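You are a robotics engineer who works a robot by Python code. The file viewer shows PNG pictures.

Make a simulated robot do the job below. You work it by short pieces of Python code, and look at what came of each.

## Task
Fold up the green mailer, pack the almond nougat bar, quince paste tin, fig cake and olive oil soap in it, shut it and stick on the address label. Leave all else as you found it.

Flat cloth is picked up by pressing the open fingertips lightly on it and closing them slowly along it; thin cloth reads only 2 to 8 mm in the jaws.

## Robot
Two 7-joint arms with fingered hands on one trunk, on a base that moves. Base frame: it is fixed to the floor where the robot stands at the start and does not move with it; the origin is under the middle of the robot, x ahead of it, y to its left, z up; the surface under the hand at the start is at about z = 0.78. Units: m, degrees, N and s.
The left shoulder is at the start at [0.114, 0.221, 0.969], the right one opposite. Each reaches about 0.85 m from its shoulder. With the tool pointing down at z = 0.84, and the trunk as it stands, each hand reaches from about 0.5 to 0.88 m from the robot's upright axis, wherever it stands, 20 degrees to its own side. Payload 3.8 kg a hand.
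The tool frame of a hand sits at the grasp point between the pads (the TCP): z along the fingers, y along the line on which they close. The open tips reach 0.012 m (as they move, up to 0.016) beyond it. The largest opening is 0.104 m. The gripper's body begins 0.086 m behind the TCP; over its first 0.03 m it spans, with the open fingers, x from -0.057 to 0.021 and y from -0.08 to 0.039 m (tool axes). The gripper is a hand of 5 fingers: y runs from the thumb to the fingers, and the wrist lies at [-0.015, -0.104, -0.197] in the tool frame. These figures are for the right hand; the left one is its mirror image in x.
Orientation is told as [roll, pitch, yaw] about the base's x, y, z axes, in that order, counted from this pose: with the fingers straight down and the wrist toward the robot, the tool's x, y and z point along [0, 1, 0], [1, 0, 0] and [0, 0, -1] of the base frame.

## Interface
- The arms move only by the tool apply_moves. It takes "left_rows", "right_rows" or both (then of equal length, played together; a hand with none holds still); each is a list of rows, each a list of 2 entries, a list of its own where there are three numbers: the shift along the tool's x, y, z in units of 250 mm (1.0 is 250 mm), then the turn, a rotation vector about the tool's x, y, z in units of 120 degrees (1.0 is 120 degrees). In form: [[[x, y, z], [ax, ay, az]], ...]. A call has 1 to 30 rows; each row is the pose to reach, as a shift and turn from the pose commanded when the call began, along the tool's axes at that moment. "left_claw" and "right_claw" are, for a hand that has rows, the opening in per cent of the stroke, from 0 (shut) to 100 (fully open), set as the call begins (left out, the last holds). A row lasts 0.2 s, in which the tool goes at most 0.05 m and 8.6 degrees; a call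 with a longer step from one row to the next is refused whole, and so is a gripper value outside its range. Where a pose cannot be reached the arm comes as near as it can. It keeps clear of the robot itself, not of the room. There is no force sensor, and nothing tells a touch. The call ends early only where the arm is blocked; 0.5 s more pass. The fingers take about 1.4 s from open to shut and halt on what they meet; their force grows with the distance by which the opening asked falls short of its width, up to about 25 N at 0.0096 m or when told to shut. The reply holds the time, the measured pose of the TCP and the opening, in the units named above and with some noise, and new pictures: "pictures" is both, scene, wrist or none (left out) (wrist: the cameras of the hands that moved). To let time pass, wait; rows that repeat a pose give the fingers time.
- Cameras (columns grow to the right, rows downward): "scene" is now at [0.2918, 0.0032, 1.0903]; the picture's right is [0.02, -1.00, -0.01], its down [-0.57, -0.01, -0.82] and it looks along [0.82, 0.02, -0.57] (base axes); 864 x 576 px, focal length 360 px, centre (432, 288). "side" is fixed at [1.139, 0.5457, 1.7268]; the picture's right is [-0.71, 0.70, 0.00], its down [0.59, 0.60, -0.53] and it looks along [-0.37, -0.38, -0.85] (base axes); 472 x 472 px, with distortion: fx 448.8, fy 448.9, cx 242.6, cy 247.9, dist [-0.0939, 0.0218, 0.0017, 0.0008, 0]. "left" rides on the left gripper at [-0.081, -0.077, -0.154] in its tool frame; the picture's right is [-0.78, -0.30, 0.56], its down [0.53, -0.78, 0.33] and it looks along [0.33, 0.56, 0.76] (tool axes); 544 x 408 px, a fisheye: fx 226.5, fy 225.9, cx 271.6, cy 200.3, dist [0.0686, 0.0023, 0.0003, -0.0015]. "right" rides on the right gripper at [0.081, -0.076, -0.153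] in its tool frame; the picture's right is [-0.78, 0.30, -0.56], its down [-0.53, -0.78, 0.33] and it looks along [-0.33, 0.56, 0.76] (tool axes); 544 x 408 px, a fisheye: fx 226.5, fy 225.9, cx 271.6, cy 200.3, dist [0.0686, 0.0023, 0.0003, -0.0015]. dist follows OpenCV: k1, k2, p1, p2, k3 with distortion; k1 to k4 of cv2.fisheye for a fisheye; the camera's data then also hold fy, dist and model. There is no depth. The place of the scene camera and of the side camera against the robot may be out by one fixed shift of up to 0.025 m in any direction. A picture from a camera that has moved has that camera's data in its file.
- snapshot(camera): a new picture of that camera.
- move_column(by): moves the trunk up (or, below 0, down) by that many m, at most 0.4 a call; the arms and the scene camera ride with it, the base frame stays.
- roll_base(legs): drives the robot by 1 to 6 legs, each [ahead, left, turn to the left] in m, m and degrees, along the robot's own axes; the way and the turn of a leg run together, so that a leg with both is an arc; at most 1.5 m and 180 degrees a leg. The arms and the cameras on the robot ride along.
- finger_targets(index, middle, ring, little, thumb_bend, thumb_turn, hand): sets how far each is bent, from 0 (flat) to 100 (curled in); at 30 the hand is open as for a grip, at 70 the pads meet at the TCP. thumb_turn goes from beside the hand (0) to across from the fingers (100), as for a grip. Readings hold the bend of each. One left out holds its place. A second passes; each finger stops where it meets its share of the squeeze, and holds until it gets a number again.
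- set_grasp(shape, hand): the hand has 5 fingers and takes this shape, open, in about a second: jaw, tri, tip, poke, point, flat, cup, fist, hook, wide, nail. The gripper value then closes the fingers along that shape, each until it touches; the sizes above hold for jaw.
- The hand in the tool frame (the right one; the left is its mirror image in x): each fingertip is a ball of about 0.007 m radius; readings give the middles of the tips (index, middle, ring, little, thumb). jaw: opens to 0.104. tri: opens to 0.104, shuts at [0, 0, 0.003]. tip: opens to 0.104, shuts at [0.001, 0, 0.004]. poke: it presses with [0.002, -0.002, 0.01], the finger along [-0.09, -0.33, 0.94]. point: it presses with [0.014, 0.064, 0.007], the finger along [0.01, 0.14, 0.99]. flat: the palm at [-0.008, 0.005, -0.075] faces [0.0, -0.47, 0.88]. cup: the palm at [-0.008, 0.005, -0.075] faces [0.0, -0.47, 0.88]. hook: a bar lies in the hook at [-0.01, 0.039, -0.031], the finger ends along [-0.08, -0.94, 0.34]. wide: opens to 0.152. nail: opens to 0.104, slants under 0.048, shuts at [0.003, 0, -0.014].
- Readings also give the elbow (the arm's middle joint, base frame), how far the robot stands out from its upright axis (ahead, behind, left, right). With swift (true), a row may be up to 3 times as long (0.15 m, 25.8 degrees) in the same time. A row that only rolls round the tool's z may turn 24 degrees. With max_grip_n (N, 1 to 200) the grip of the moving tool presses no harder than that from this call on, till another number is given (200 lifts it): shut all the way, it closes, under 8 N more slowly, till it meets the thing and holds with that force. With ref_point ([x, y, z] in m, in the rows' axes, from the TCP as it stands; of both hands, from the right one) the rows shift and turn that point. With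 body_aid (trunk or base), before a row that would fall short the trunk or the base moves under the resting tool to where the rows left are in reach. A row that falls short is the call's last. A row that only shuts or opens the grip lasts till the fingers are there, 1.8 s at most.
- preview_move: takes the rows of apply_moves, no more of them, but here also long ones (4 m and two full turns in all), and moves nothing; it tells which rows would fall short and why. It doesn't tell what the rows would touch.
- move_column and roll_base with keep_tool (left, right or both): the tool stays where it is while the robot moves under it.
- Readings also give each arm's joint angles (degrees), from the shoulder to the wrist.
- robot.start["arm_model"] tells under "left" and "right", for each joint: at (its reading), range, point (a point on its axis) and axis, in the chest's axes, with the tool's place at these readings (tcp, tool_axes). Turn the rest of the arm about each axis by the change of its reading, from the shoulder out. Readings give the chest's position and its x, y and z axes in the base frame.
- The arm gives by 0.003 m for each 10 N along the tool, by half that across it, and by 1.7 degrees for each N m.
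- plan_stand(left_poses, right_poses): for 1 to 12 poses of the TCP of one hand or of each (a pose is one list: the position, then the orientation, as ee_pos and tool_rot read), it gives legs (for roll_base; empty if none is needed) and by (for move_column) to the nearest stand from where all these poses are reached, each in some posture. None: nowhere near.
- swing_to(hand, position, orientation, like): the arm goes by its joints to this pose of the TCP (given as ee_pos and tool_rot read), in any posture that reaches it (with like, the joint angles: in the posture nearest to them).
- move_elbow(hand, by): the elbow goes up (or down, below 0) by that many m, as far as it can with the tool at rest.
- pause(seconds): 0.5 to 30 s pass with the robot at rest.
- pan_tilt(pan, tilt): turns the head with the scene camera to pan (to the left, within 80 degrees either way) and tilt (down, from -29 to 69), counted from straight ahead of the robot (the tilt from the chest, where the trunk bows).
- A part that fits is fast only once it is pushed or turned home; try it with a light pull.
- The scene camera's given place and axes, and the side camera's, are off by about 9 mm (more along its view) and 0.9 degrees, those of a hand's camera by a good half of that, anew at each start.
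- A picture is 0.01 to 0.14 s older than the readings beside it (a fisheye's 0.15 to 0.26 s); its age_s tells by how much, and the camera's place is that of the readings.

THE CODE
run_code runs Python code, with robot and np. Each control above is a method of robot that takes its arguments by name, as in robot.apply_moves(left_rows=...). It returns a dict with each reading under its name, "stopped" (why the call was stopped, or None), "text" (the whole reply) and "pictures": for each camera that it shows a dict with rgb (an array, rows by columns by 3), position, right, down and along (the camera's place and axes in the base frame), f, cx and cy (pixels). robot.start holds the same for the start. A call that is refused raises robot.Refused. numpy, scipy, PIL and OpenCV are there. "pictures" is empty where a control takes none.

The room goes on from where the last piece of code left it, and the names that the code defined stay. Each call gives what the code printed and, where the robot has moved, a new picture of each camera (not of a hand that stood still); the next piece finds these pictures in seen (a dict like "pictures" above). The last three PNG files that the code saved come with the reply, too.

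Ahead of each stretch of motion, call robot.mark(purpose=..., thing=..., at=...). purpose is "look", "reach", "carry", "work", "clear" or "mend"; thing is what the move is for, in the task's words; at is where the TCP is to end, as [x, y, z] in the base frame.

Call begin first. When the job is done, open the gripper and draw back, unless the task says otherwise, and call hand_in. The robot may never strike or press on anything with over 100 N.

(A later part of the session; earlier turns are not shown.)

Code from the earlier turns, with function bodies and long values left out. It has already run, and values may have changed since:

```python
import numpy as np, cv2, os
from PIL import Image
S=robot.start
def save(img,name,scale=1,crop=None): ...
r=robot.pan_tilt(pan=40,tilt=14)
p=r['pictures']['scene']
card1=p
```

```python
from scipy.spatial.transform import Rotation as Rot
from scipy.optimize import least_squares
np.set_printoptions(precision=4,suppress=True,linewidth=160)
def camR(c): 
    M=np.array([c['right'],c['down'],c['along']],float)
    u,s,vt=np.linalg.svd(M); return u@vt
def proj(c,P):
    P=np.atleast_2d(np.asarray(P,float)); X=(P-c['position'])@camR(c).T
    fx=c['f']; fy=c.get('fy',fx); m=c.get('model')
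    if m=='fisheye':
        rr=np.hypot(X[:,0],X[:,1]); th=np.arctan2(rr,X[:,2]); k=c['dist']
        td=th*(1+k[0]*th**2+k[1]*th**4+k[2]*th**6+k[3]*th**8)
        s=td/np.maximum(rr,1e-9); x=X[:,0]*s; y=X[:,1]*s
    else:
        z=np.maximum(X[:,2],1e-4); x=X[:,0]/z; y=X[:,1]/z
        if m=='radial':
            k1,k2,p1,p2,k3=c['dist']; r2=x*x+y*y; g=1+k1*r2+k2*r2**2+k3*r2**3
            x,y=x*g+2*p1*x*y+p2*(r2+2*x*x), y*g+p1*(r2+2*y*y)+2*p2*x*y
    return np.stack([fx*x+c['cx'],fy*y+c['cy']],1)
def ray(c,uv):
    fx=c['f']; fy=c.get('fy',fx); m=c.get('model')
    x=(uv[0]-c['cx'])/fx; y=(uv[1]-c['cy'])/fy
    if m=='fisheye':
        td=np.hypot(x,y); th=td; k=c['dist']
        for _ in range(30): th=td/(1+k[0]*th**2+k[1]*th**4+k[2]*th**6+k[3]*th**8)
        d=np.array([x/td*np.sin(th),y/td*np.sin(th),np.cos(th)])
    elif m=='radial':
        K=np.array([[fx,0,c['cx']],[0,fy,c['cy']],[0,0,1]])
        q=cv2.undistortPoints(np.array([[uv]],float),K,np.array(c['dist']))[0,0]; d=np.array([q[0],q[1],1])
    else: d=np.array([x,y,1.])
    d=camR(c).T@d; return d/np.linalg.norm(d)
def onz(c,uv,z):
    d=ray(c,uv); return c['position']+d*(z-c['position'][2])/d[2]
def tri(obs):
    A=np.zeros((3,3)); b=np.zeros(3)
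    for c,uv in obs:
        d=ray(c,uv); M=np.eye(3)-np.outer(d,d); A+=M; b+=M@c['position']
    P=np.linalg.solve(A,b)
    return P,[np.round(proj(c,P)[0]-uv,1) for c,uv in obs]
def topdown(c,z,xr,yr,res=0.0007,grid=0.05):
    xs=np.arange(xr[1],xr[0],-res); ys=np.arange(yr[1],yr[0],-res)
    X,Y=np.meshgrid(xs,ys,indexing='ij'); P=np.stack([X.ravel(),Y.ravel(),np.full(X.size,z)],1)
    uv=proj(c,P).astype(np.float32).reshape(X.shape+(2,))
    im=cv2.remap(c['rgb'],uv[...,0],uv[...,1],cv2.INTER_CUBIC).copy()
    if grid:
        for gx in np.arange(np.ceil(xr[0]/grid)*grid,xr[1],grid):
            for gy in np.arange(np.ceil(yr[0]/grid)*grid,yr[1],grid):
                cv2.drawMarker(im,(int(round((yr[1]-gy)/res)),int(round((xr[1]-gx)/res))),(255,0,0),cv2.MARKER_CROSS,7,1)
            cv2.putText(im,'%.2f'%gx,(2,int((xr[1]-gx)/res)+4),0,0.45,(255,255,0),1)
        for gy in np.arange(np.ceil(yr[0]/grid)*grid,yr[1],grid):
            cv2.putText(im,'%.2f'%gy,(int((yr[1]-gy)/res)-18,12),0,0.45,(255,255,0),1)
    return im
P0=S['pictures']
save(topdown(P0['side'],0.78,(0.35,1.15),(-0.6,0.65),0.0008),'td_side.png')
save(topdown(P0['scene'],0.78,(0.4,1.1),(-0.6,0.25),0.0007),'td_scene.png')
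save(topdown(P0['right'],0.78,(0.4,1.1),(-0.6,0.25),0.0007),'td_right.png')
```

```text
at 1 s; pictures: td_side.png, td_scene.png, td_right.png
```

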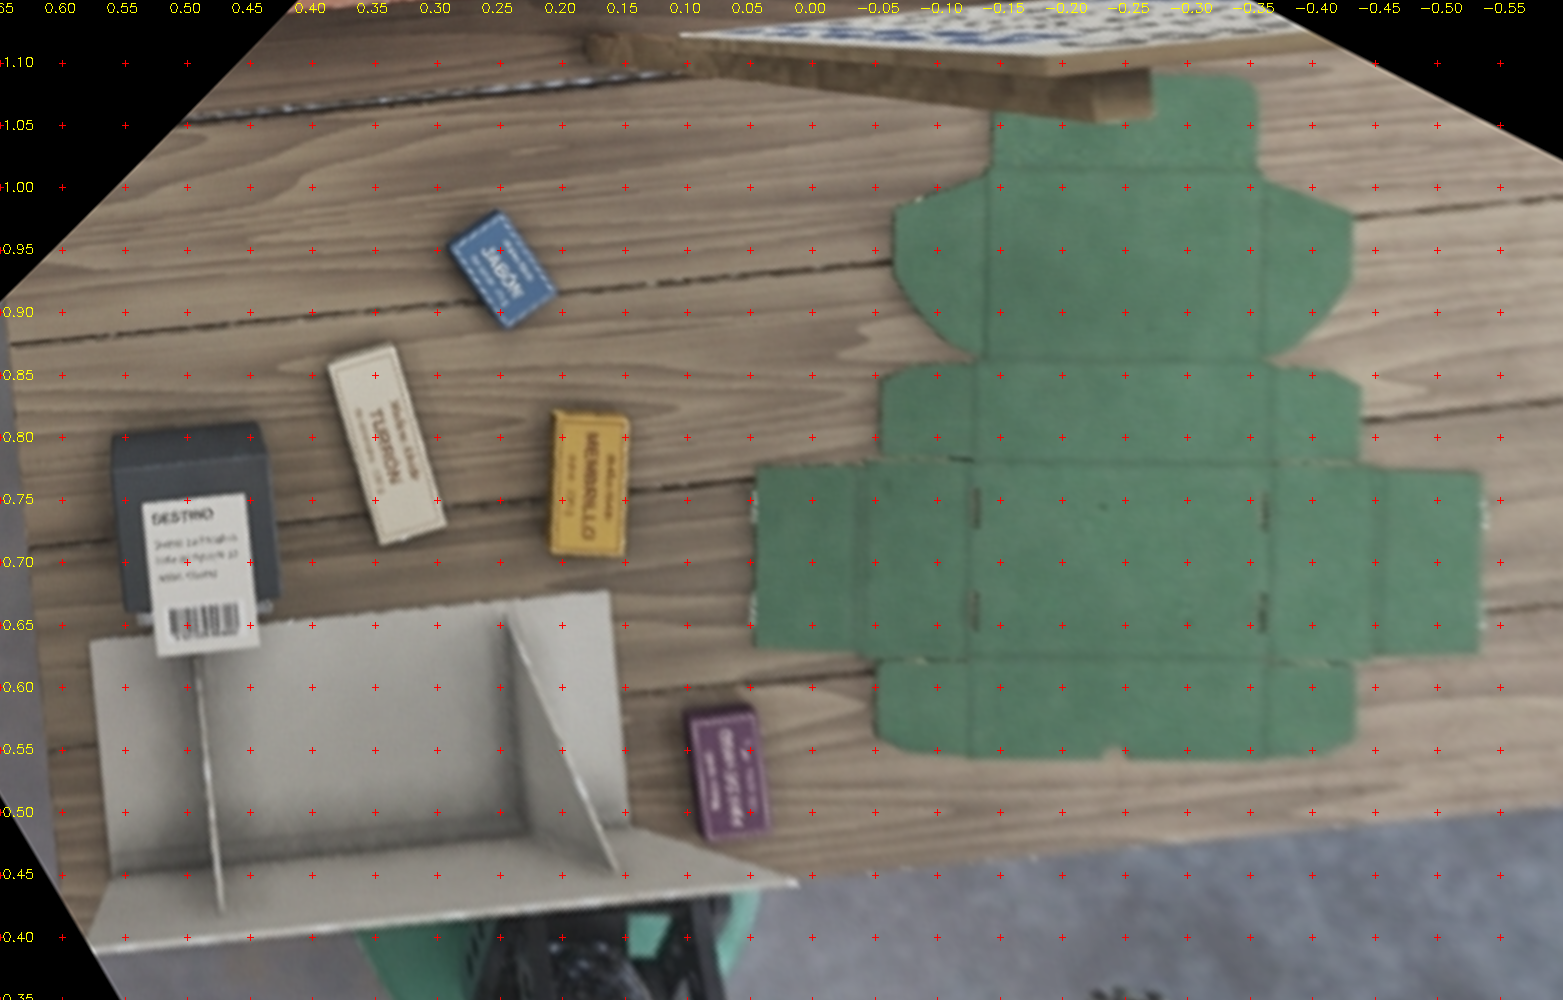

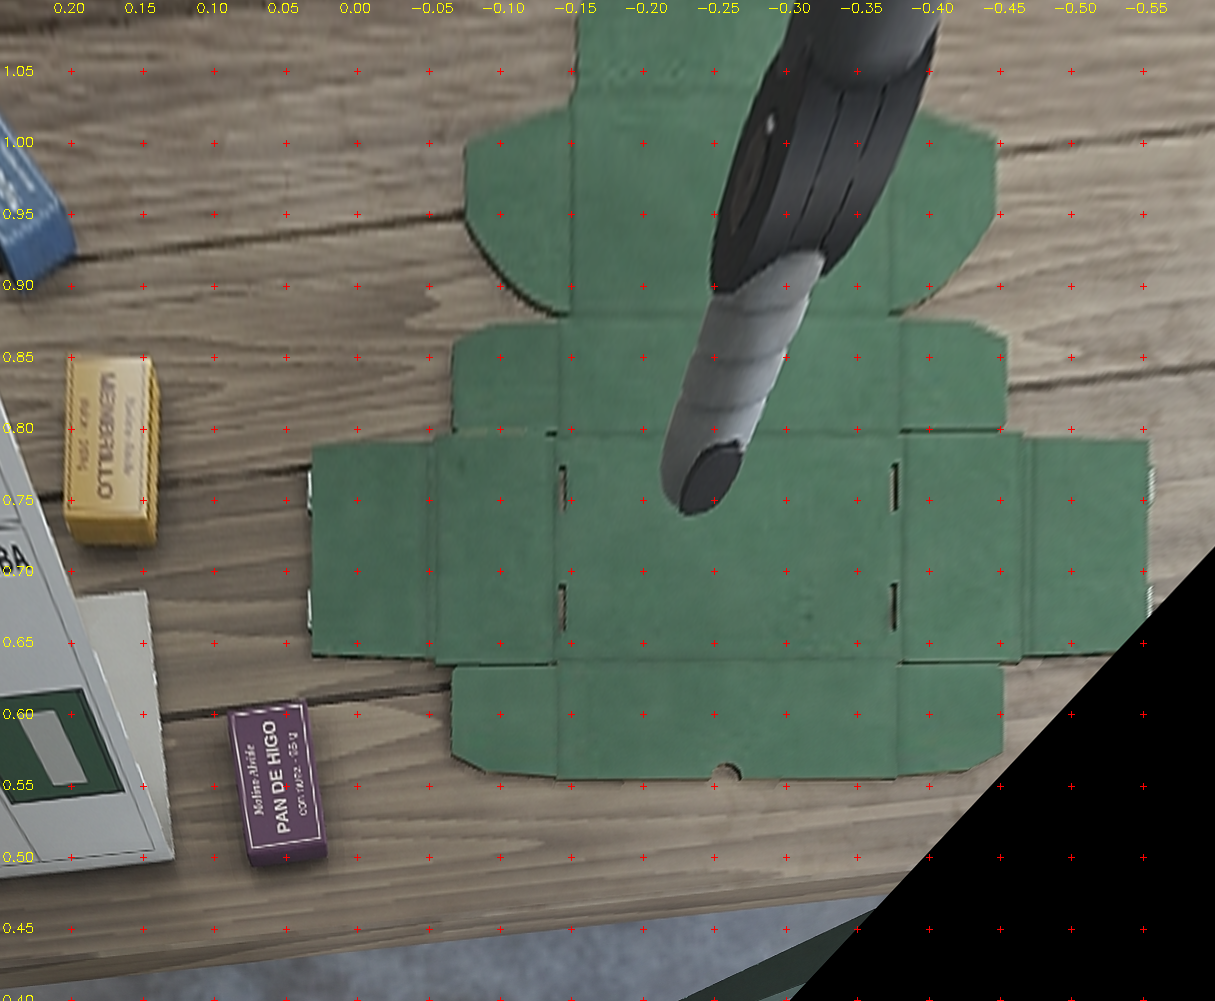

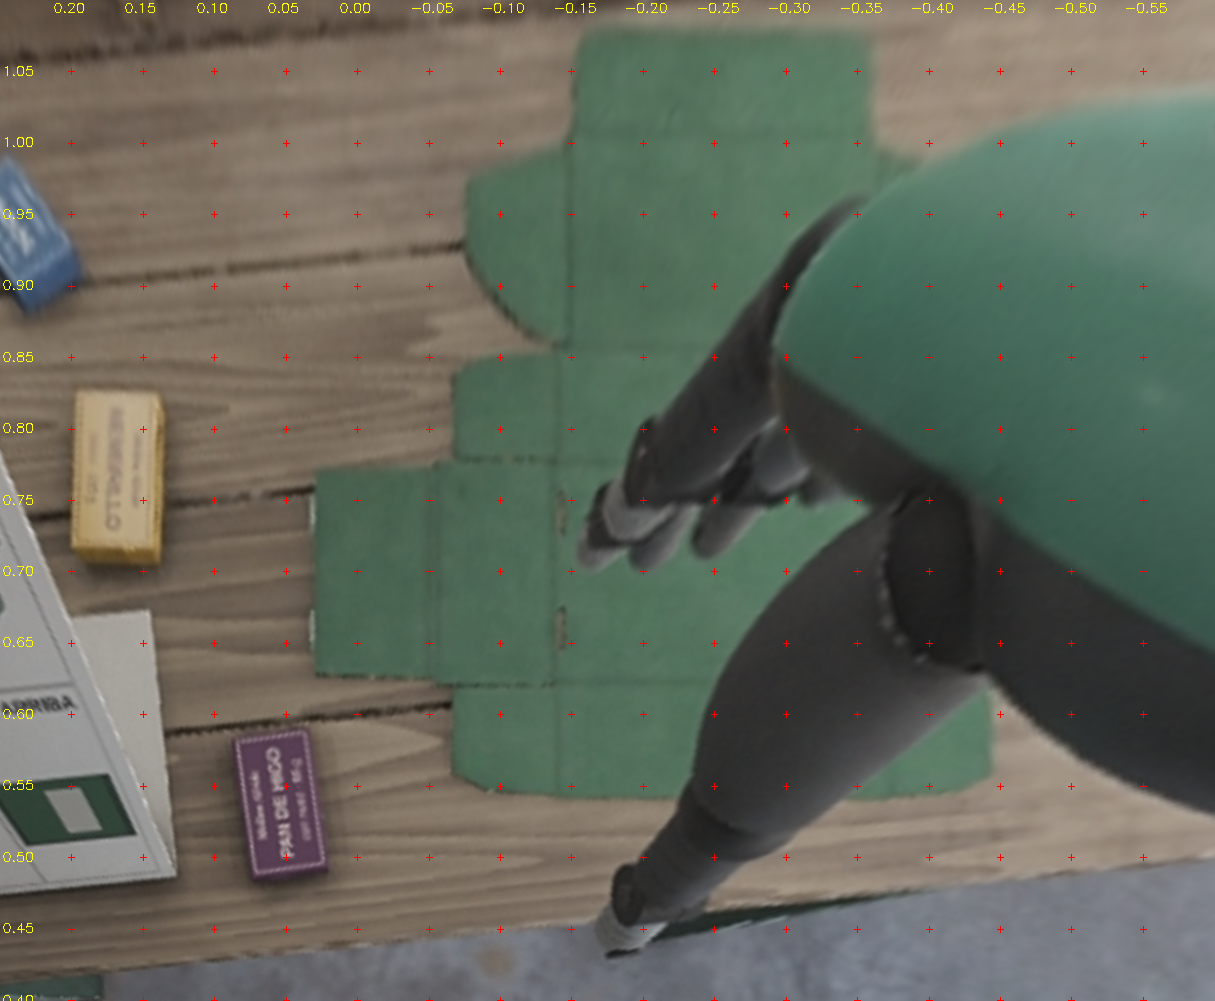

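```python
import time
print('card TR',tri([(P0['scene'],(284,112)),(P0['side'],(287.7,167.7)),(P0['left'],(80+605/3,47/3)),(card1,(653,96))]))
print('card BR',tri([(P0['scene'],(312,429)),(P0['left'],(80+957/3,527/3)),(card1,(619,434))]))
for z in (0.2,0.3,0.4):
    print(z,onz(P0['right'],(172,365),z),onz(P0['right'],(140,335),z),onz(P0['right'],(80,310),z),onz(P0['left'],(425,325),z))
save(P0['scene']['rgb'],'a.png',8,(405,255,565,395))
save(P0['scene']['rgb'],'b.png',8,(690,255,864,395))
print([m for m in dir(robot) if not m.startswith('_')])
```

```text
card TR (array([0.6351, 0.1521, 1.0378]), [array([-12.9,   0.5]), array([-3.8, -1.2]), array([ 0.3, -1.7]), array([1. , 3.7])])
card BR (array([0.497 , 0.1349, 0.7716]), [array([-6.7,  5.4]), array([-1.8, -4.9]), array([3. , 5.5])])
0.2 [ 0.1796 -0.2607  0.2   ] [ 0.2435 -0.1003  0.2   ] [0.2247 0.1382 0.2   ] [0.1702 0.2389 0.2   ]
0.3 [ 0.2022 -0.2319  0.3   ] [ 0.2595 -0.0881  0.3   ] [0.2427 0.1257 0.3   ] [0.1865 0.2359 0.3   ]
0.4 [ 0.2249 -0.2031  0.4   ] [ 0.2755 -0.0759  0.4   ] [0.2607 0.1131 0.4   ] [0.2028 0.2329 0.4   ]
['Refused', 'start']
at 1 s; pictures: a.png, b.png
```

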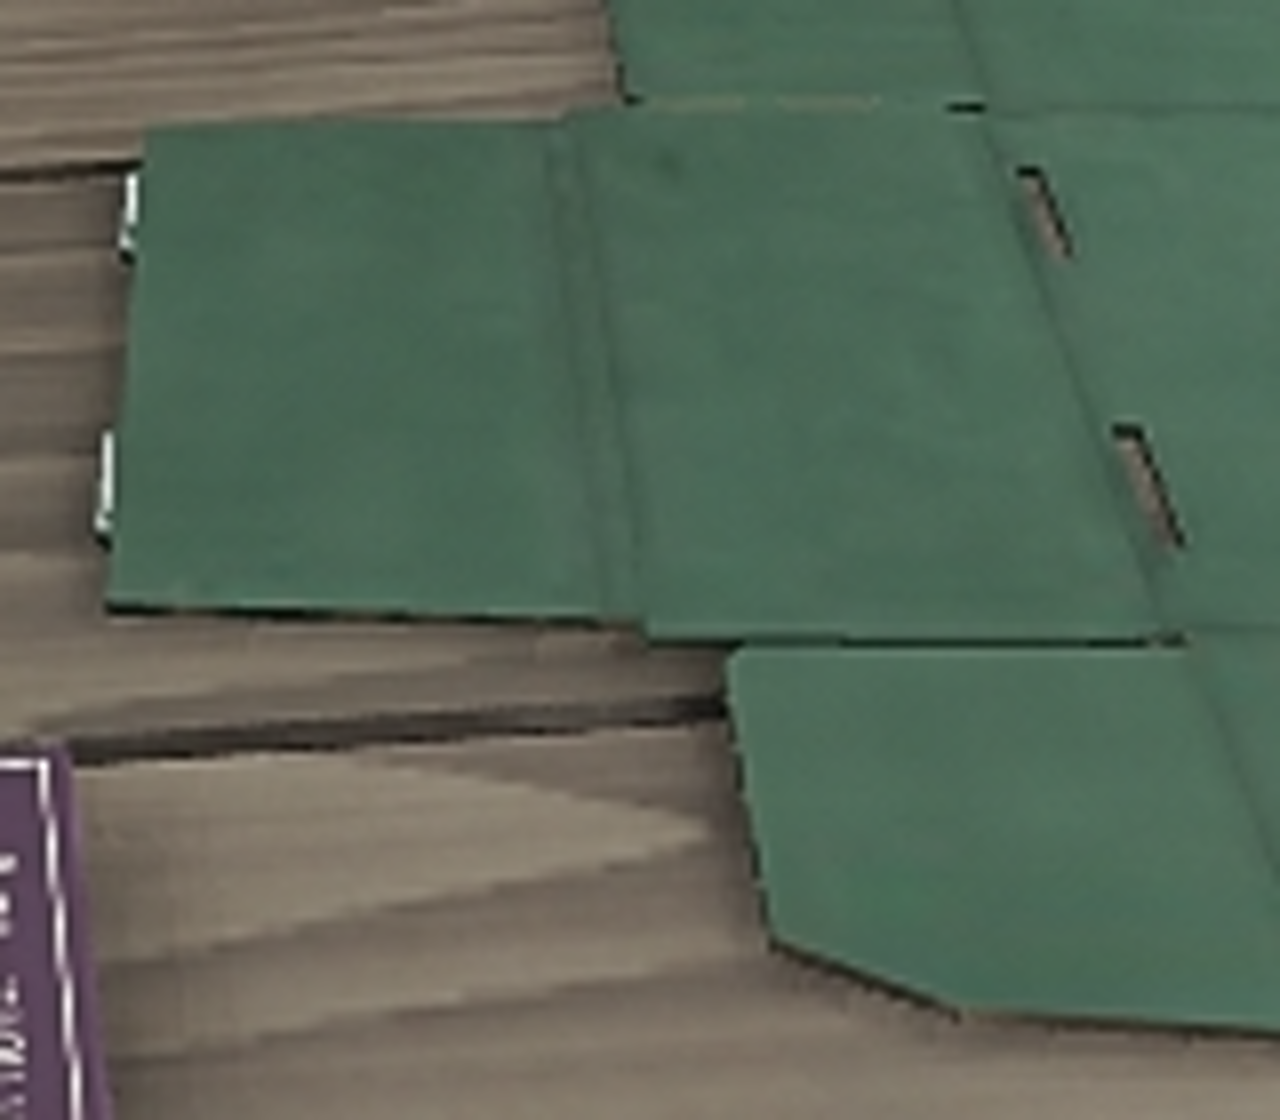

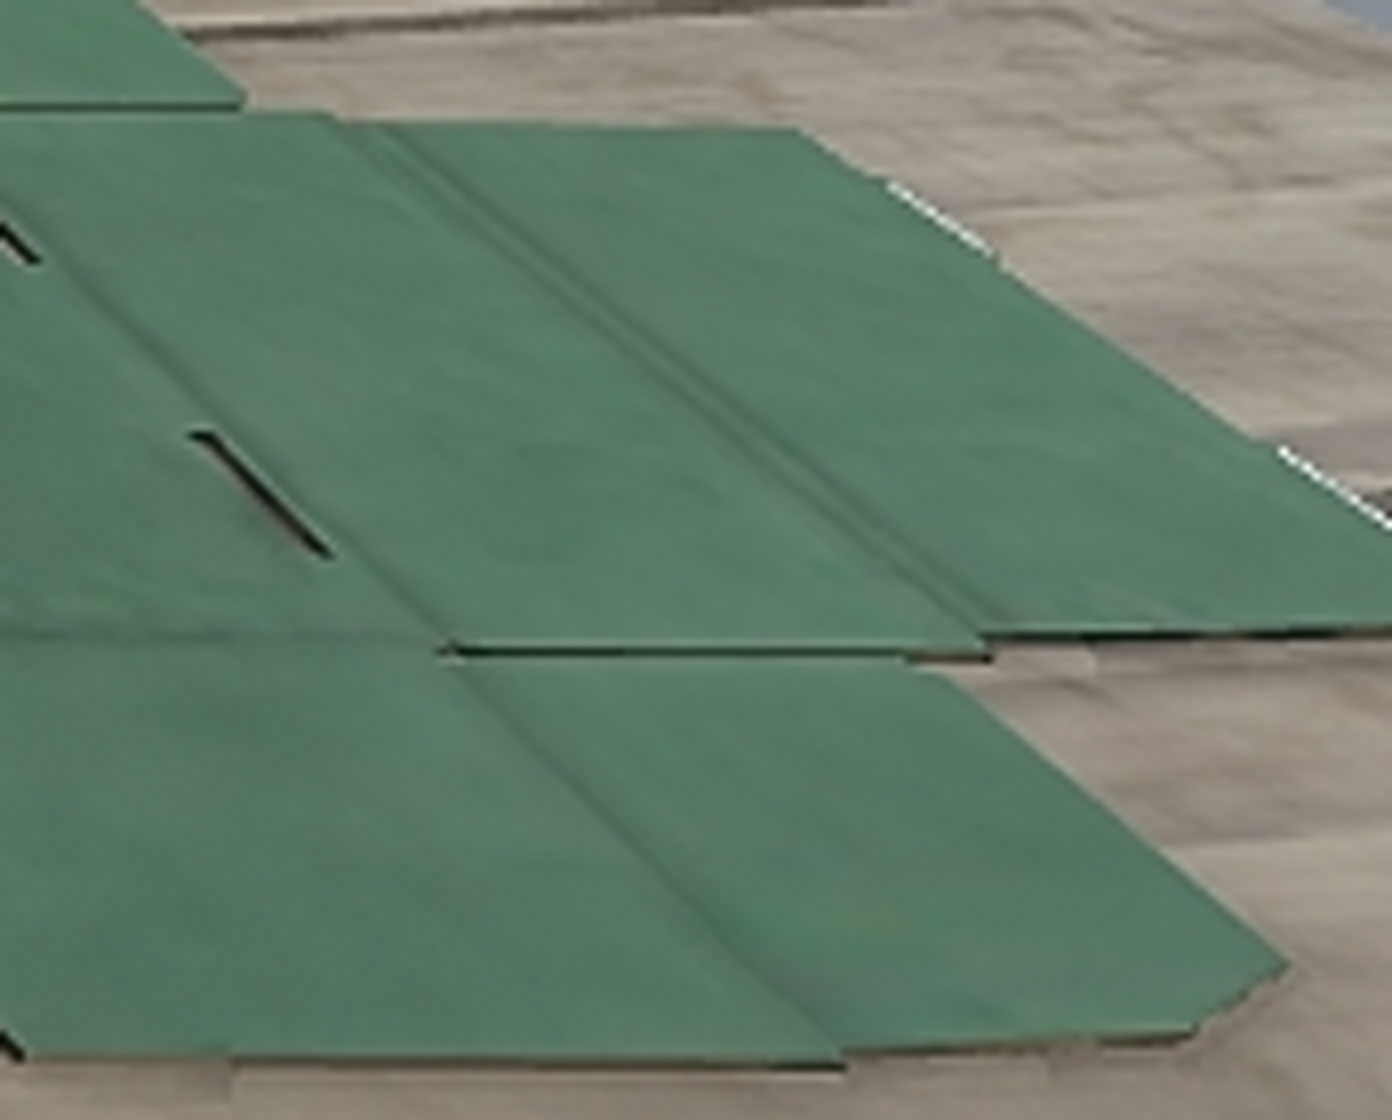

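```python
def brief(r,keys=('time_s','stopped','left_ee_pos','left_tool_rot','right_ee_pos','right_tool_rot')):
    print({k:r.get(k) for k in keys})
robot.mark(purpose="reach",thing="green mailer",at=[0.60,-0.32,1.21])
r=robot.move_column(by=0.2); print(r['text'])
```

```text
time_s: 4.5
left_ee_pos: [0.4018, 0.2931, 1.1885]
left_tool_rot: [0.2, 0.1, 0.1]
left_grip_width: 0.1037
left_shape: jaw
left_bend: [30.0, 30.0, 30.0, 30.0, 30.0, 97.0]
left_fingertips: [[-0.0062, 0.0577, 0.002], [0.0106, 0.0588, 0.0041], [0.0273, 0.0604, 0.0], [0.0428, 0.0574, -0.0186], [0.0003, -0.0592, 0.0016]]
left_joint angles: [60.9, 70.5, -14.7, 126.8, 77.9, -105.2, 40.7]
left_elbow: [0.1376, 0.4923, 1.1678]
right_ee_pos: [0.4747, -0.0636, 1.2122]
right_tool_rot: [0.2, 0.0, 0.0]
right_grip_width: 0.1037
right_shape: jaw
right_bend: [30.0, 30.0, 30.0, 30.0, 30.0, 97.0]
right_fingertips: [[0.0059, 0.0584, 0.0026], [-0.0106, 0.059, 0.0038], [-0.0282, 0.0591, -0.0002], [-0.043, 0.0567, -0.0187], [0.0008, -0.0596, 0.0011]]
right_joint angles: [108.3, 34.7, -69.1, 106.6, -106.8, 101.6, -113.2]
right_elbow: [0.2803, -0.3652, 1.2704]
trunk travel left (down, up): [-0.275, 0.181]
robot x, y, heading: [0.0008, 0.0023, 0.1]
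stands out: [0.55, 0.316, 0.572, 0.435]
chest position: [-0.0053, 0.0003, 1.2055]
chest axes: [[0.9962, 0.0, -0.0867], [0.0, 1.0, -0.0002], [0.0867, 0.0002, 0.9962]]
head pan, tilt: [39.9, 13.9]
at 4 s; pictures: scene, right, left, side
```

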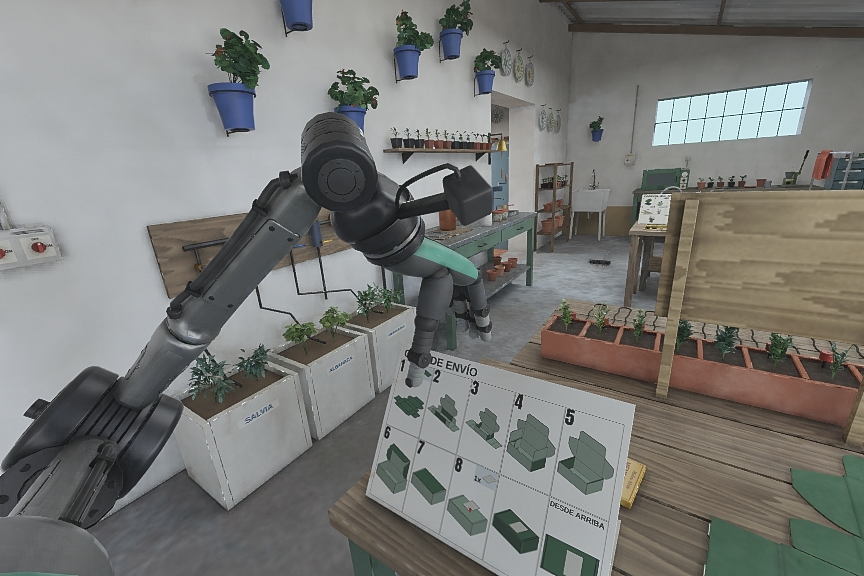

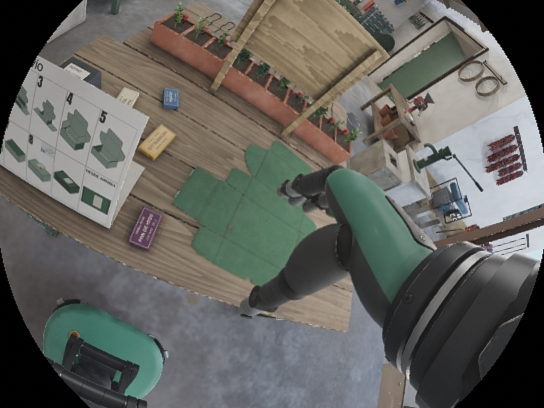

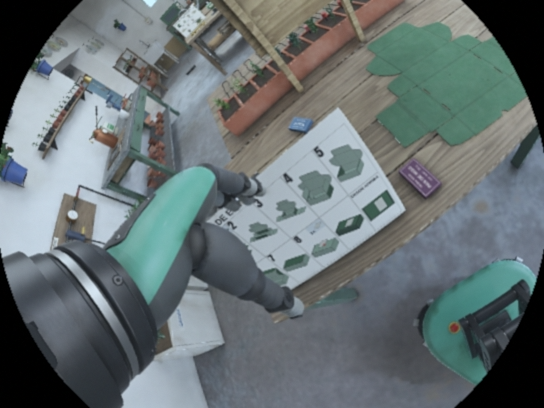

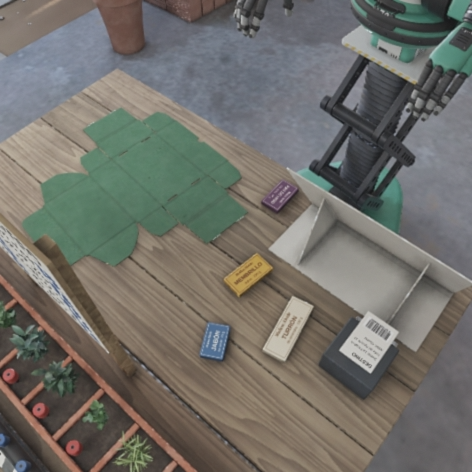

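```python
P1=dict(seen); R1=r
save(P1['scene']['rgb'],'a.png',6,(370,340,640,560))
AM=S['arm_model']
R0=np.array([[0,1,0],[1,0,0],[0,0,-1]],float).T
def rpy2R(rpy): return Rot.from_euler('xyz',rpy,degrees=True).as_matrix()@R0
def R2rpy(R): return Rot.from_matrix(R@R0.T).as_euler('xyz',degrees=True)
def rod(a,t):
    K=np.array([[0,-a[2],a[1]],[a[2],0,-a[0]],[-a[1],a[0],0]]); return np.eye(3)+np.sin(t)*K+(1-np.cos(t))*K@K
ARM={}
for h in ('left','right'):
    m=AM[h]; ax=np.array(m['axis']); ax/=np.linalg.norm(ax,axis=1)[:,None]
    T=np.array(m['tool_axes']).T; u,s,vt=np.linalg.svd(T)
    ARM[h]=dict(at=np.array(m['at']),rng=np.array(m['range']),pt=np.array(m['point']),ax=ax,tcp=np.array(m['tcp']),T=u@vt)
def chest_of(r): 
    C=np.array(r['chest axes']).T; u,s,vt=np.linalg.svd(C); return np.array(r['chest position']),u@vt
def fk(h,q,ch,full=False):
    a=ARM[h]; R=ch[1].copy(); t=ch[0].copy(); pts=[]; axs=[]
    for i in range(7):
        pts.append(R@a['pt'][i]+t); axs.append(R@a['ax'][i])
        Ri=rod(a['ax'][i],np.radians(q[i]-a['at'][i]))
        t=t+R@(a['pt'][i]-Ri@a['pt'][i]); R=R@Ri
    p=R@a['tcp']+t; Rt=R@a['T']
    return (p,Rt,np.array(pts),np.array(axs)) if full else (p,Rt)
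for h in ('left','right'):
    p,Rt,pts,axs=fk(h,R1[h+'_joint angles'],chest_of(R1),True); print(p,R2rpy(Rt),R1[h+'_ee_pos']); print(pts)
def ik(h,p,R,ch,q0,it=80,margin=3,center=0.0):
    a=ARM[h]; lo=a['rng'][:,0]+margin; hi=a['rng'][:,1]-margin; q=np.clip(np.array(q0,float),lo,hi)
    mid=(lo+hi)/2; half=(hi-lo)/2
    for k in range(it):
        pp,RR,pts,axs=fk(h,q,ch,True)
        e=np.r_[p-pp,0.3*Rot.from_matrix(R@RR.T).as_rotvec()]
        if np.linalg.norm(e)<2e-4 and (center==0 or k>25): break
        J=np.vstack([np.cross(axs,pp-pts).T,0.3*axs.T]); w=np.ones(7)
        for _ in range(3):
            Jw=J*w; Ji=Jw.T@np.linalg.inv(Jw@Jw.T+1e-4*np.eye(6)); dq=Ji@e
            if center and k<25: dq+=(np.eye(7)-Ji@Jw)@(-center*w*((q-mid)/half)**5)
            dq=np.degrees(dq); dq*=min(1,15/np.abs(dq).max()) if np.abs(dq).max()>0 else 1
            bad=((q>=hi-1e-6)&(dq>0))|((q<=lo+1e-6)&(dq<0))
            if not (bad&(w>0)).any(): break
            w[bad]=0
        q=np.clip(q+dq*w,lo,hi)
    pp,RR=fk(h,q,ch); return q,np.linalg.norm(p-pp),np.degrees(np.linalg.norm(Rot.from_matrix(R@RR.T).as_rotvec()))
c0=chest_of(R1)
def chest_at(x,y,dz=0,yaw=0):
    Rz=Rot.from_euler('z',yaw,degrees=True).as_matrix(); return (Rz@np.array([-0.006,-0.002,1.2055+dz])+np.array([x,y,0]),Rz@c0[1])
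tests=[('right',[0.6,-0.25,0.79],[0,0,0]),('left',[0.70,-0.22,0.79],[0,0,-45]),('right',[0.70,-0.5,0.79],[0,0,90]),('left',[0.70,0.0,0.79],[0,0,-90]),('right',[0.70,-0.5,0.79],[0,0,-90]),('right',[0.83,-0.42,0.79],[0,0,90]),('right',[0.95,-0.42,0.79],[0,0,90]),('right',[0.83,-0.42,0.79],[0,0,0]),('right',[0.74,-0.25,1.05],[0,0,0]),('right',[0.6,-0.25,0.9],[0,0,0])]
for bx in (0.12,0.18,0.24):
  for dz in (0,-0.05):
    print('bx',bx,dz)
    for h,p,rpy in tests:
        q,ep,er=ik(h,np.array(p),rpy2R(rpy),chest_at(bx,-0.255,dz),R1[h+'_joint angles'],center=0.3)
        print('  ',h,p,rpy,np.round(q),'%.3f %.1f'%(ep,er))
```

```text
[0.4007 0.2934 1.1893] [ 0.259   0.0493 -0.0089] [0.4018, 0.2931, 1.1885]
[[0.0342 0.1523 1.2022]
 [0.0342 0.2213 1.2022]
 [0.0584 0.3039 1.1858]
 [0.1368 0.4941 1.1674]
 [0.2012 0.4486 1.2425]
 [0.2964 0.3075 1.3867]
 [0.3294 0.3077 1.3428]]
[ 0.4733 -0.0637  1.2136] [ 0.1956 -0.0031 -0.0814] [0.4747, -0.0636, 1.2122]
[[ 0.0342 -0.1518  1.2022]
 [ 0.0342 -0.2209  1.2022]
 [ 0.1042 -0.2707  1.2189]
 [ 0.2807 -0.3643  1.2716]
 [ 0.3268 -0.2797  1.3225]
 [ 0.3688 -0.0793  1.4109]
 [ 0.4019 -0.0792  1.3668]]
bx 0.12 0
   right [0.6, -0.25, 0.79] [0, 0, 0] [  85.   19. -115.   97. -146.   65.  -79.] 0.000 0.0
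   left [0.7, -0.22, 0.79] [0, 0, -45] [ 51.  22. -58.  71.  54. -51.  -8.] 0.000 0.0
   right [0.7, -0.5, 0.79] [0, 0, 90] [  72.   17. -144.    5. -161.  -79. -120.] 0.015 12.6
   left [0.7, 0.0, 0.79] [0, 0, -90] [  64.   23.  -43.   26.   86.  -83. -101.] 0.000 0.0
   right [0.7, -0.5, 0.79] [0, 0, -90] [  82.   19. -110.   54. -115.   88.  -46.] 0.000 0.0
   right [0.83, -0.42, 0.79] [0, 0, 90] [  84.   14. -144.   24. -161.  -61. -117.] 0.081 15.6
   right [0.95, -0.42, 0.79] [0, 0, 90] [  89.    9. -144.   20. -161.  -62. -106.] 0.198 18.2
   right [0.83, -0.42, 0.79] [0, 0, 0] [  77.   12. -101.   32. -108.   35. -145.] 0.000 0.0
   right [0.74, -0.25, 1.05] [0, 0, 0] [ 107.   15. -100.   75. -110.   69. -115.] 0.000 0.0
   right [0.6, -0.25, 0.9] [0, 0, 0] [  97.   24. -110.  107. -133.   72.  -84.] 0.000 0.0
bx 0.12 -0.05
   right [0.6, -0.25, 0.79] [0, 0, 0] [  90.   22. -112.  102. -140.   68.  -81.] 0.000 0.0
   left [0.7, -0.22, 0.79] [0, 0, -45] [ 55.  25. -57.  78.  55. -56.  -5.] 0.000 0.0
   right [0.7, -0.5, 0.79] [0, 0, 90] [  76.   18. -144.    5. -161.  -84. -117.] 0.022 14.3
   left [0.7, 0.0, 0.79] [0, 0, -90] [ 63.  30. -46.  41.  90. -85. -91.] 0.000 0.0
   right [0.7, -0.5, 0.79] [0, 0, -90] [  89.   22. -111.   62. -111.   92.  -46.] 0.000 0.0
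   right [0.83, -0.42, 0.79] [0, 0, 90] [  86.   13. -144.   20. -161.  -67. -113.] 0.071 16.4
   right [0.95, -0.42, 0.79] [0, 0, 90] [  91.   12. -144.   24. -161.  -61. -112.] 0.172 18.7
   right [0.83, -0.42, 0.79] [0, 0, 0] [  83.   19. -102.   44. -111.   40. -140.] 0.000 0.0
   right [0.74, -0.25, 1.05] [0, 0, 0] [ 111.   15.  -98.   72. -106.   72. -118.] 0.000 0.0
   right [0.6, -0.25, 0.9] [0, 0, 0] [ 103.   25. -107.  110. -126.   74.  -86.] 0.000 0.0
bx 0.18 0
   right [0.6, -0.25, 0.79] [0, 0, 0] [  86.   20. -119.  108. -149.   71.  -70.] 0.000 0.0
   left [0.7, -0.22, 0.79] [0, 0, -45] [ 44.  30. -58.  89.  47. -53.   2.] 0.000 0.0
   right [0.7, -0.5, 0.79] [0, 0, 90] [  70.   18. -144.    5. -161.  -84. -121.] 0.044 13.1
   left [0.7, 0.0, 0.79] [0, 0, -90] [ 48.  39. -43.  61.  91. -79. -86.] 0.000 0.0
   right [0.7, -0.5, 0.79] [0, 0, -90] [  85.   29. -113.   76. -115.   91.  -35.] 0.000 0.0
   right [0.83, -0.42, 0.79] [0, 0, 90] [  81.   14. -144.   20. -161.  -64. -118.] 0.031 14.5
   right [0.95, -0.42, 0.79] [0, 0, 90] [  78.    6. -144.    5. -161.  -71. -111.] 0.142 15.8
   right [0.83, -0.42, 0.79] [0, 0, 0] [  80.   29. -105.   64. -128.   40. -120.] 0.000 0.0
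   right [0.74, -0.25, 1.05] [0, 0, 0] [ 110.   22. -101.   92. -112.   73. -105.] 0.000 0.0
   right [0.6, -0.25, 0.9] [0, 0, 0] [ 100.   24. -113.  119. -134.   77.  -74.] 0.000 0.0
bx 0.18 -0.05
   right [0.6, -0.25, 0.79] [0, 0, 0] [  92.   22. -116.  114. -143.   74.  -72.] 0.000 0.0
   left [0.7, -0.22, 0.79] [0, 0, -45] [ 49.  32. -57.  94.  49. -59.   5.] 0.000 0.0
   right [0.7, -0.5, 0.79] [0, 0, 90] [  74.   19. -144.    5. -161.  -89. -118.] 0.054 15.5
   left [0.7, 0.0, 0.79] [0, 0, -90] [ 51.  44. -44.  68.  94. -82. -81.] 0.000 0.0
   right [0.7, -0.5, 0.79] [0, 0, -90] [  92.   31. -114.   82. -111.   94.  -35.] 0.000 0.0
   right [0.83, -0.42, 0.79] [0, 0, 90] [  78.   10. -144.    5. -161.  -75. -112.] 0.019 15.2
   right [0.95, -0.42, 0.79] [0, 0, 90] [  88.   12. -144.   20. -161.  -68. -111.] 0.130 16.9
   right [0.83, -0.42, 0.79] [0, 0, 0] [  85.   32. -103.   71. -125.   45. -121.] 0.000 0.0
   right [0.74, -0.25, 1.05] [0, 0, 0] [ 115.   21.  -98.   90. -107.   76. -108.] 0.000 0.0
   right [0.6, -0.25, 0.9] [0, 0, 0] [ 106.   26. -109.  121. -127.   78.  -76.] 0.000 0.0
bx 0.24 0
   right [0.6, -0.25, 0.79] [0, 0, 0] [  88.   18. -124.  117. -150.   77.  -59.] 0.000 0.0
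   left [0.7, -0.22, 0.79] [0, 0, -45] [ 37.  36. -57. 103.  40. -55.  10.] 0.000 0.0
   right [0.7, -0.5, 0.79] [0, 0, 90] [  92.   44. -144.   73. -161.  -40. -141.] 0.059 17.3
   left [0.7, 0.0, 0.79] [0, 0, -90] [ 35.  49. -37.  81.  92. -76. -80.] 0.000 0.0
   right [0.7, -0.5, 0.79] [0, 0, -90] [  87.   36. -115.   93. -116.   94.  -25.] 0.000 0.0
   right [0.83, -0.42, 0.79] [0, 0, 90] [  73.   10. -144.    5. -161.  -75. -116.] 0.015 13.3
   right [0.95, -0.42, 0.79] [0, 0, 90] [  84.   14. -144.   24. -161.  -61. -117.] 0.081 15.6
   right [0.83, -0.42, 0.79] [0, 0, 0] [  78.   39. -102.   84. -140.   47. -109.] 0.000 0.0
   right [0.74, -0.25, 1.05] [0, 0, 0] [ 113.   25. -101.  106. -112.   77.  -95.] 0.000 0.0
   right [0.6, -0.25, 0.9] [0, 0, 0] [ 104.   21. -117.  128. -134.   81.  -63.] 0.000 0.0
bx 0.24 -0.05
   right [0.6, -0.25, 0.79] [0, 0, 0] [  95.   19. -121.  123. -144.   79.  -61.] 0.000 0.0
   left [0.7, -0.22, 0.79] [0, 0, -45] [ 42.  38. -58. 108.  44. -60.  13.] 0.000 0.0
   right [0.7, -0.5, 0.79] [0, 0, 90] [ 105.   55. -144.  110. -139.    4. -169.] 0.084 23.7
   left [0.7, 0.0, 0.79] [0, 0, -90] [ 38.  53. -38.  87.  95. -78. -75.] 0.000 0.0
   right [0.7, -0.5, 0.79] [0, 0, -90] [  94.   38. -117.   98. -112.   97.  -26.] 0.000 0.0
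   right [0.83, -0.42, 0.79] [0, 0, 90] [  77.   11. -144.    5. -161.  -80. -112.] 0.023 14.8
   right [0.95, -0.42, 0.79] [0, 0, 90] [  86.   13. -144.   20. -161.  -67. -113.] 0.071 16.4
   right [0.83, -0.42, 0.79] [0, 0, 0] [  83.   42. -101.   89. -135.   51. -112.] 0.000 0.0
   right [0.74, -0.25, 1.05] [0, 0, 0] [ 118.   25.  -99.  104. -106.   79.  -99.] 0.000 0.0
   right [0.6, -0.25, 0.9] [0, 0, 0] [ 111.   23. -113.  131. -125.   81.  -65.] 0.000 0.0
at 4 s; pictures: a.png
```

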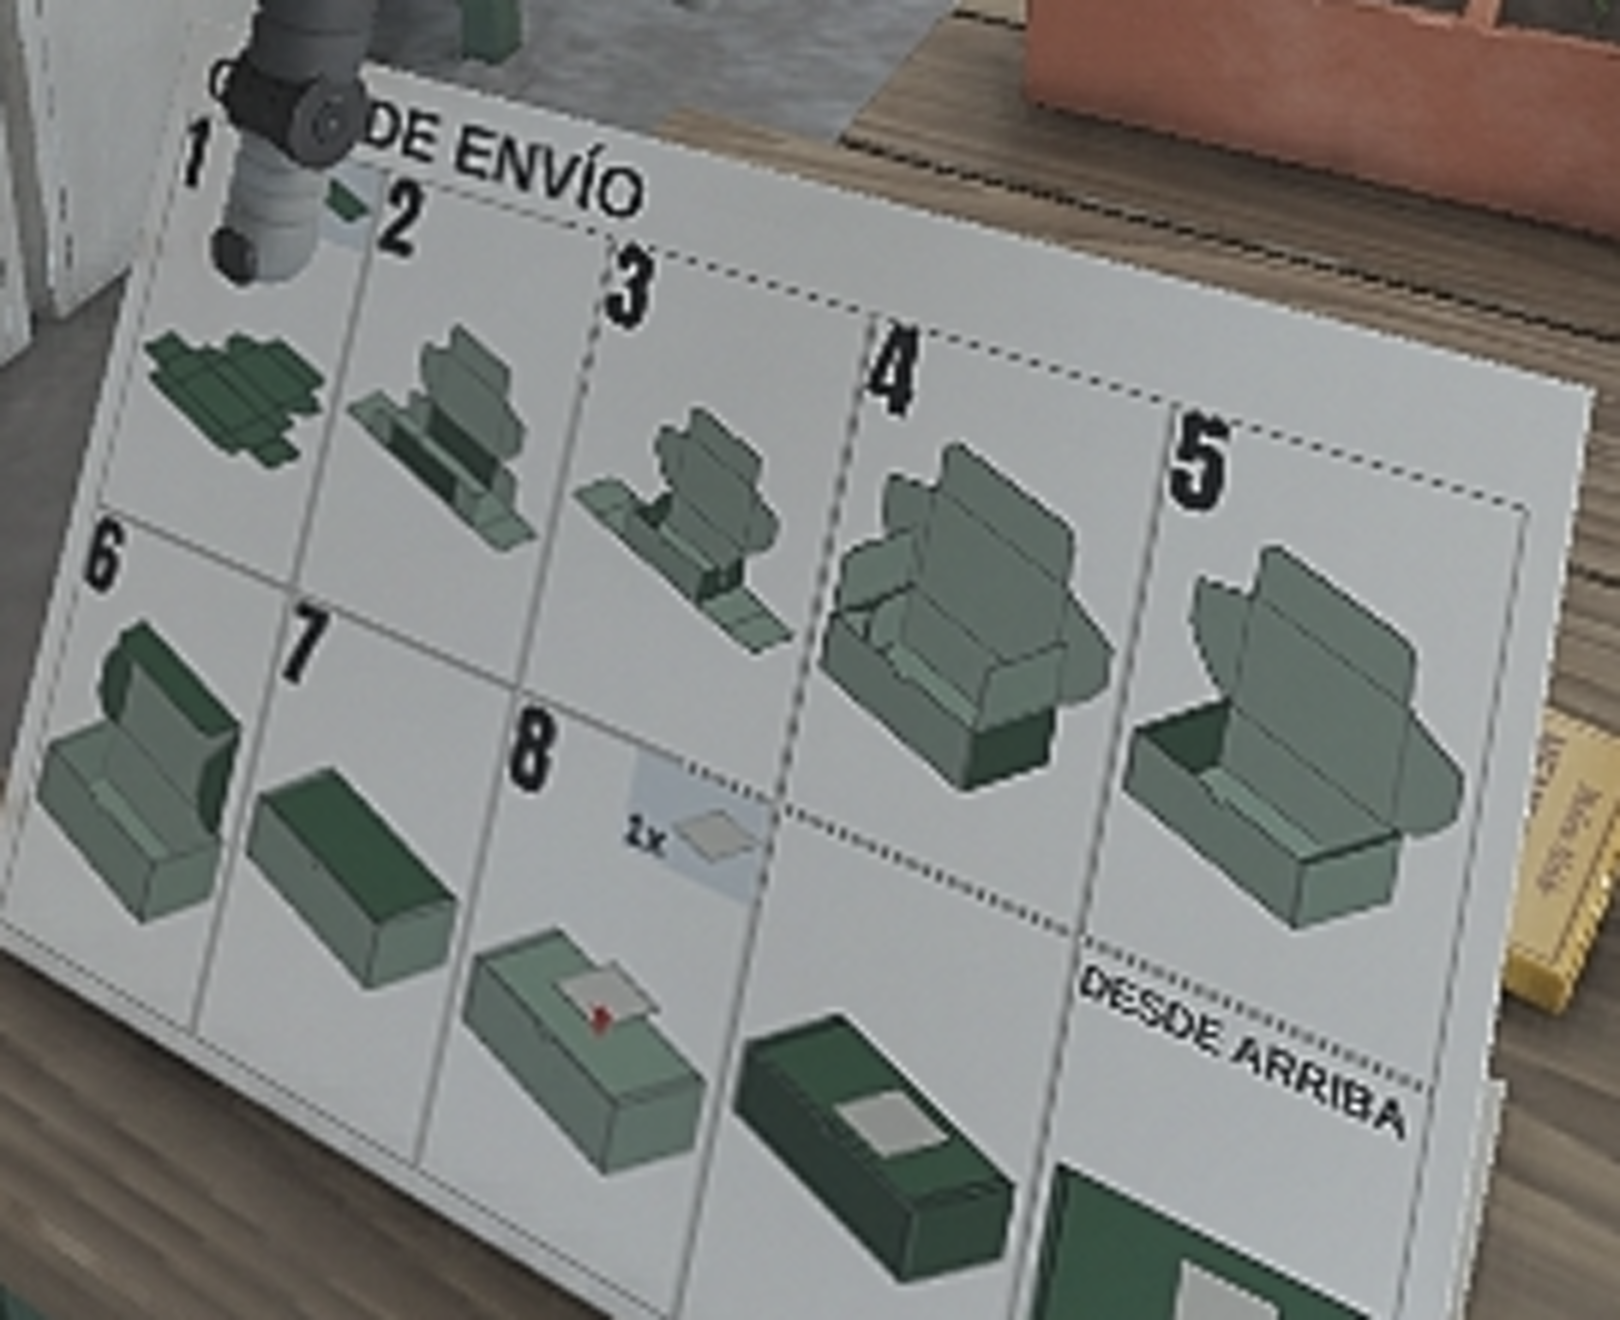

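```python
def ony(c,uv,y):
    d=ray(c,uv); return c['position']+d*(y-c['position'][1])/d[1]
print(ony(P1['side'],(367,130),0), ony(P1['side'],(362,73),0), ony(P1['side'],(340,185),0))
print(tri([(P1['right'],(163,357)),(P0['right'],(172,365))]))
save(P1['side']['rgb'],'a.png',5,(280,0,472,240))
```

```text
[-0.014   0.      0.6192] [0.1259 0.     0.9289] [0.075  0.     0.3899]
(array([ 0.1444, -0.2877,  0.094 ]), [array([ 1.5, -1.7]), array([-1.7,  2. ])])
at 4 s; pictures: a.png
```

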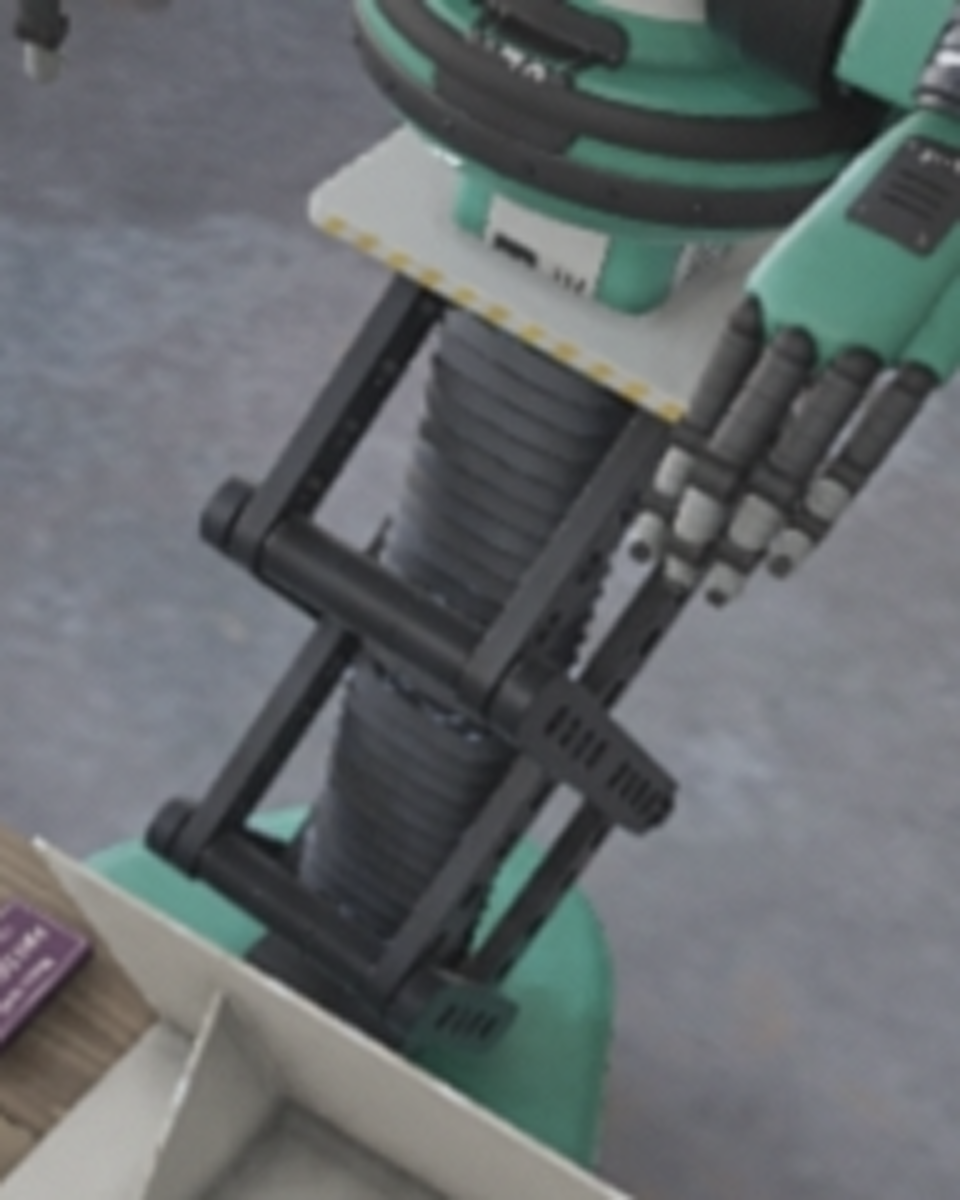

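```python
robot.mark(purpose="reach",thing="green mailer",at=[0.675,-0.32,1.21])
r=robot.roll_base(legs=[[0.2,-0.257,0]]); brief(r)
r=robot.pan_tilt(pan=0,tilt=52); print(r['text']); R2=r
```

```text
{'time_s': 7.3, 'stopped': None, 'left_ee_pos': [0.5998, 0.0341, 1.1917], 'left_tool_rot': [0.2, 0.0, 0.1], 'right_ee_pos': [0.6722, -0.3236, 1.2141], 'right_tool_rot': [0.2, -0.1, 0.0]}
time_s: 8.7
left_ee_pos: [0.5998, 0.034, 1.1918]
left_tool_rot: [0.2, 0.0, 0.1]
left_grip_width: 0.1037
left_shape: jaw
left_bend: [30.0, 30.0, 30.0, 30.0, 30.0, 97.0]
left_fingertips: [[-0.0062, 0.0577, 0.002], [0.0106, 0.0588, 0.0041], [0.0273, 0.0604, 0.0], [0.0428, 0.0574, -0.0186], [0.0003, -0.0592, 0.0016]]
left_joint angles: [61.2, 70.4, -14.7, 126.7, 78.0, -105.3, 40.7]
left_elbow: [0.3391, 0.2335, 1.1671]
right_ee_pos: [0.6722, -0.3237, 1.2141]
right_tool_rot: [0.2, -0.1, 0.0]
right_grip_width: 0.1037
right_shape: jaw
right_bend: [30.0, 30.0, 30.0, 30.0, 30.0, 97.0]
right_fingertips: [[0.0059, 0.0584, 0.0026], [-0.0106, 0.059, 0.0038], [-0.0282, 0.0591, -0.0002], [-0.043, 0.0567, -0.0187], [0.0008, -0.0596, 0.0011]]
right_joint angles: [108.4, 34.7, -69.1, 106.7, -106.7, 101.6, -113.2]
right_elbow: [0.48, -0.6241, 1.2702]
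trunk travel left (down, up): [-0.277, 0.18]
robot x, y, heading: [0.1977, -0.2598, 0.4]
stands out: [0.55, 0.346, 0.571, 0.435]
chest position: [0.1932, -0.2593, 1.2052]
chest axes: [[0.9963, 0.0001, -0.0863], [-0.0001, 1.0, -0.0001], [0.0863, 0.0001, 0.9963]]
head pan, tilt: [0.1, 51.9]
at 9 s; pictures: scene, right, left, side
```

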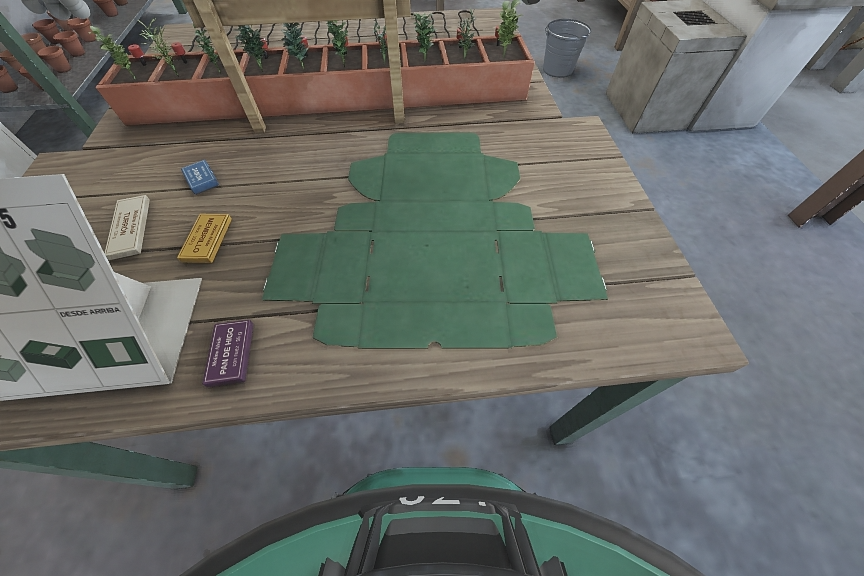

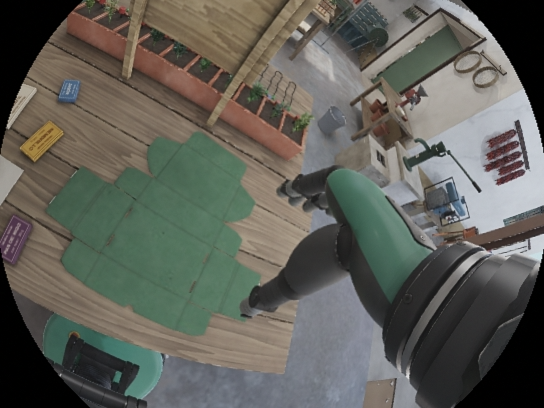

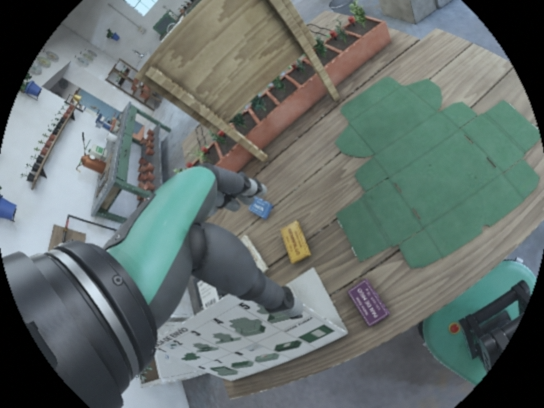

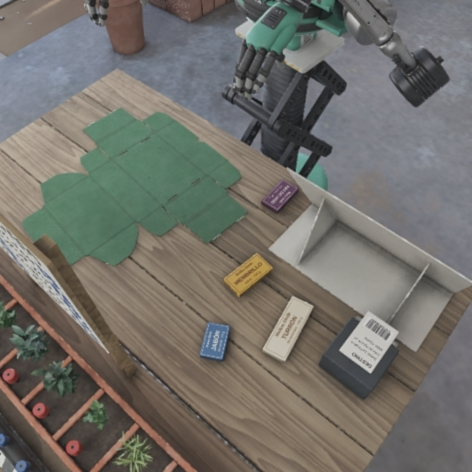

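```python
P2=dict(seen)
save(topdown(P2['scene'],0.78,(0.5,1.13),(-0.6,0.1),0.0005),'a.png')
save(topdown(P2['right'],0.78,(0.5,1.13),(-0.6,0.1),0.0006),'b.png')
save(topdown(P2['left'],0.78,(0.5,1.13),(-0.6,0.1),0.0006),'c.png')
print({k:v for k,v in P2['scene'].items() if k!='rgb'})
```

```text
{'position': array([ 0.33  , -0.2592,  1.2914]), 'right': array([ 0.0014, -1.    , -0.0001]), 'down': array([-0.8375, -0.0011, -0.5464]), 'along': array([ 0.5464,  0.0008, -0.8375]), 'f': 359.8, 'cx': 432.0, 'cy': 288.0, 'age_s': 0.022}
at 9 s; pictures: a.png, b.png, c.png
```

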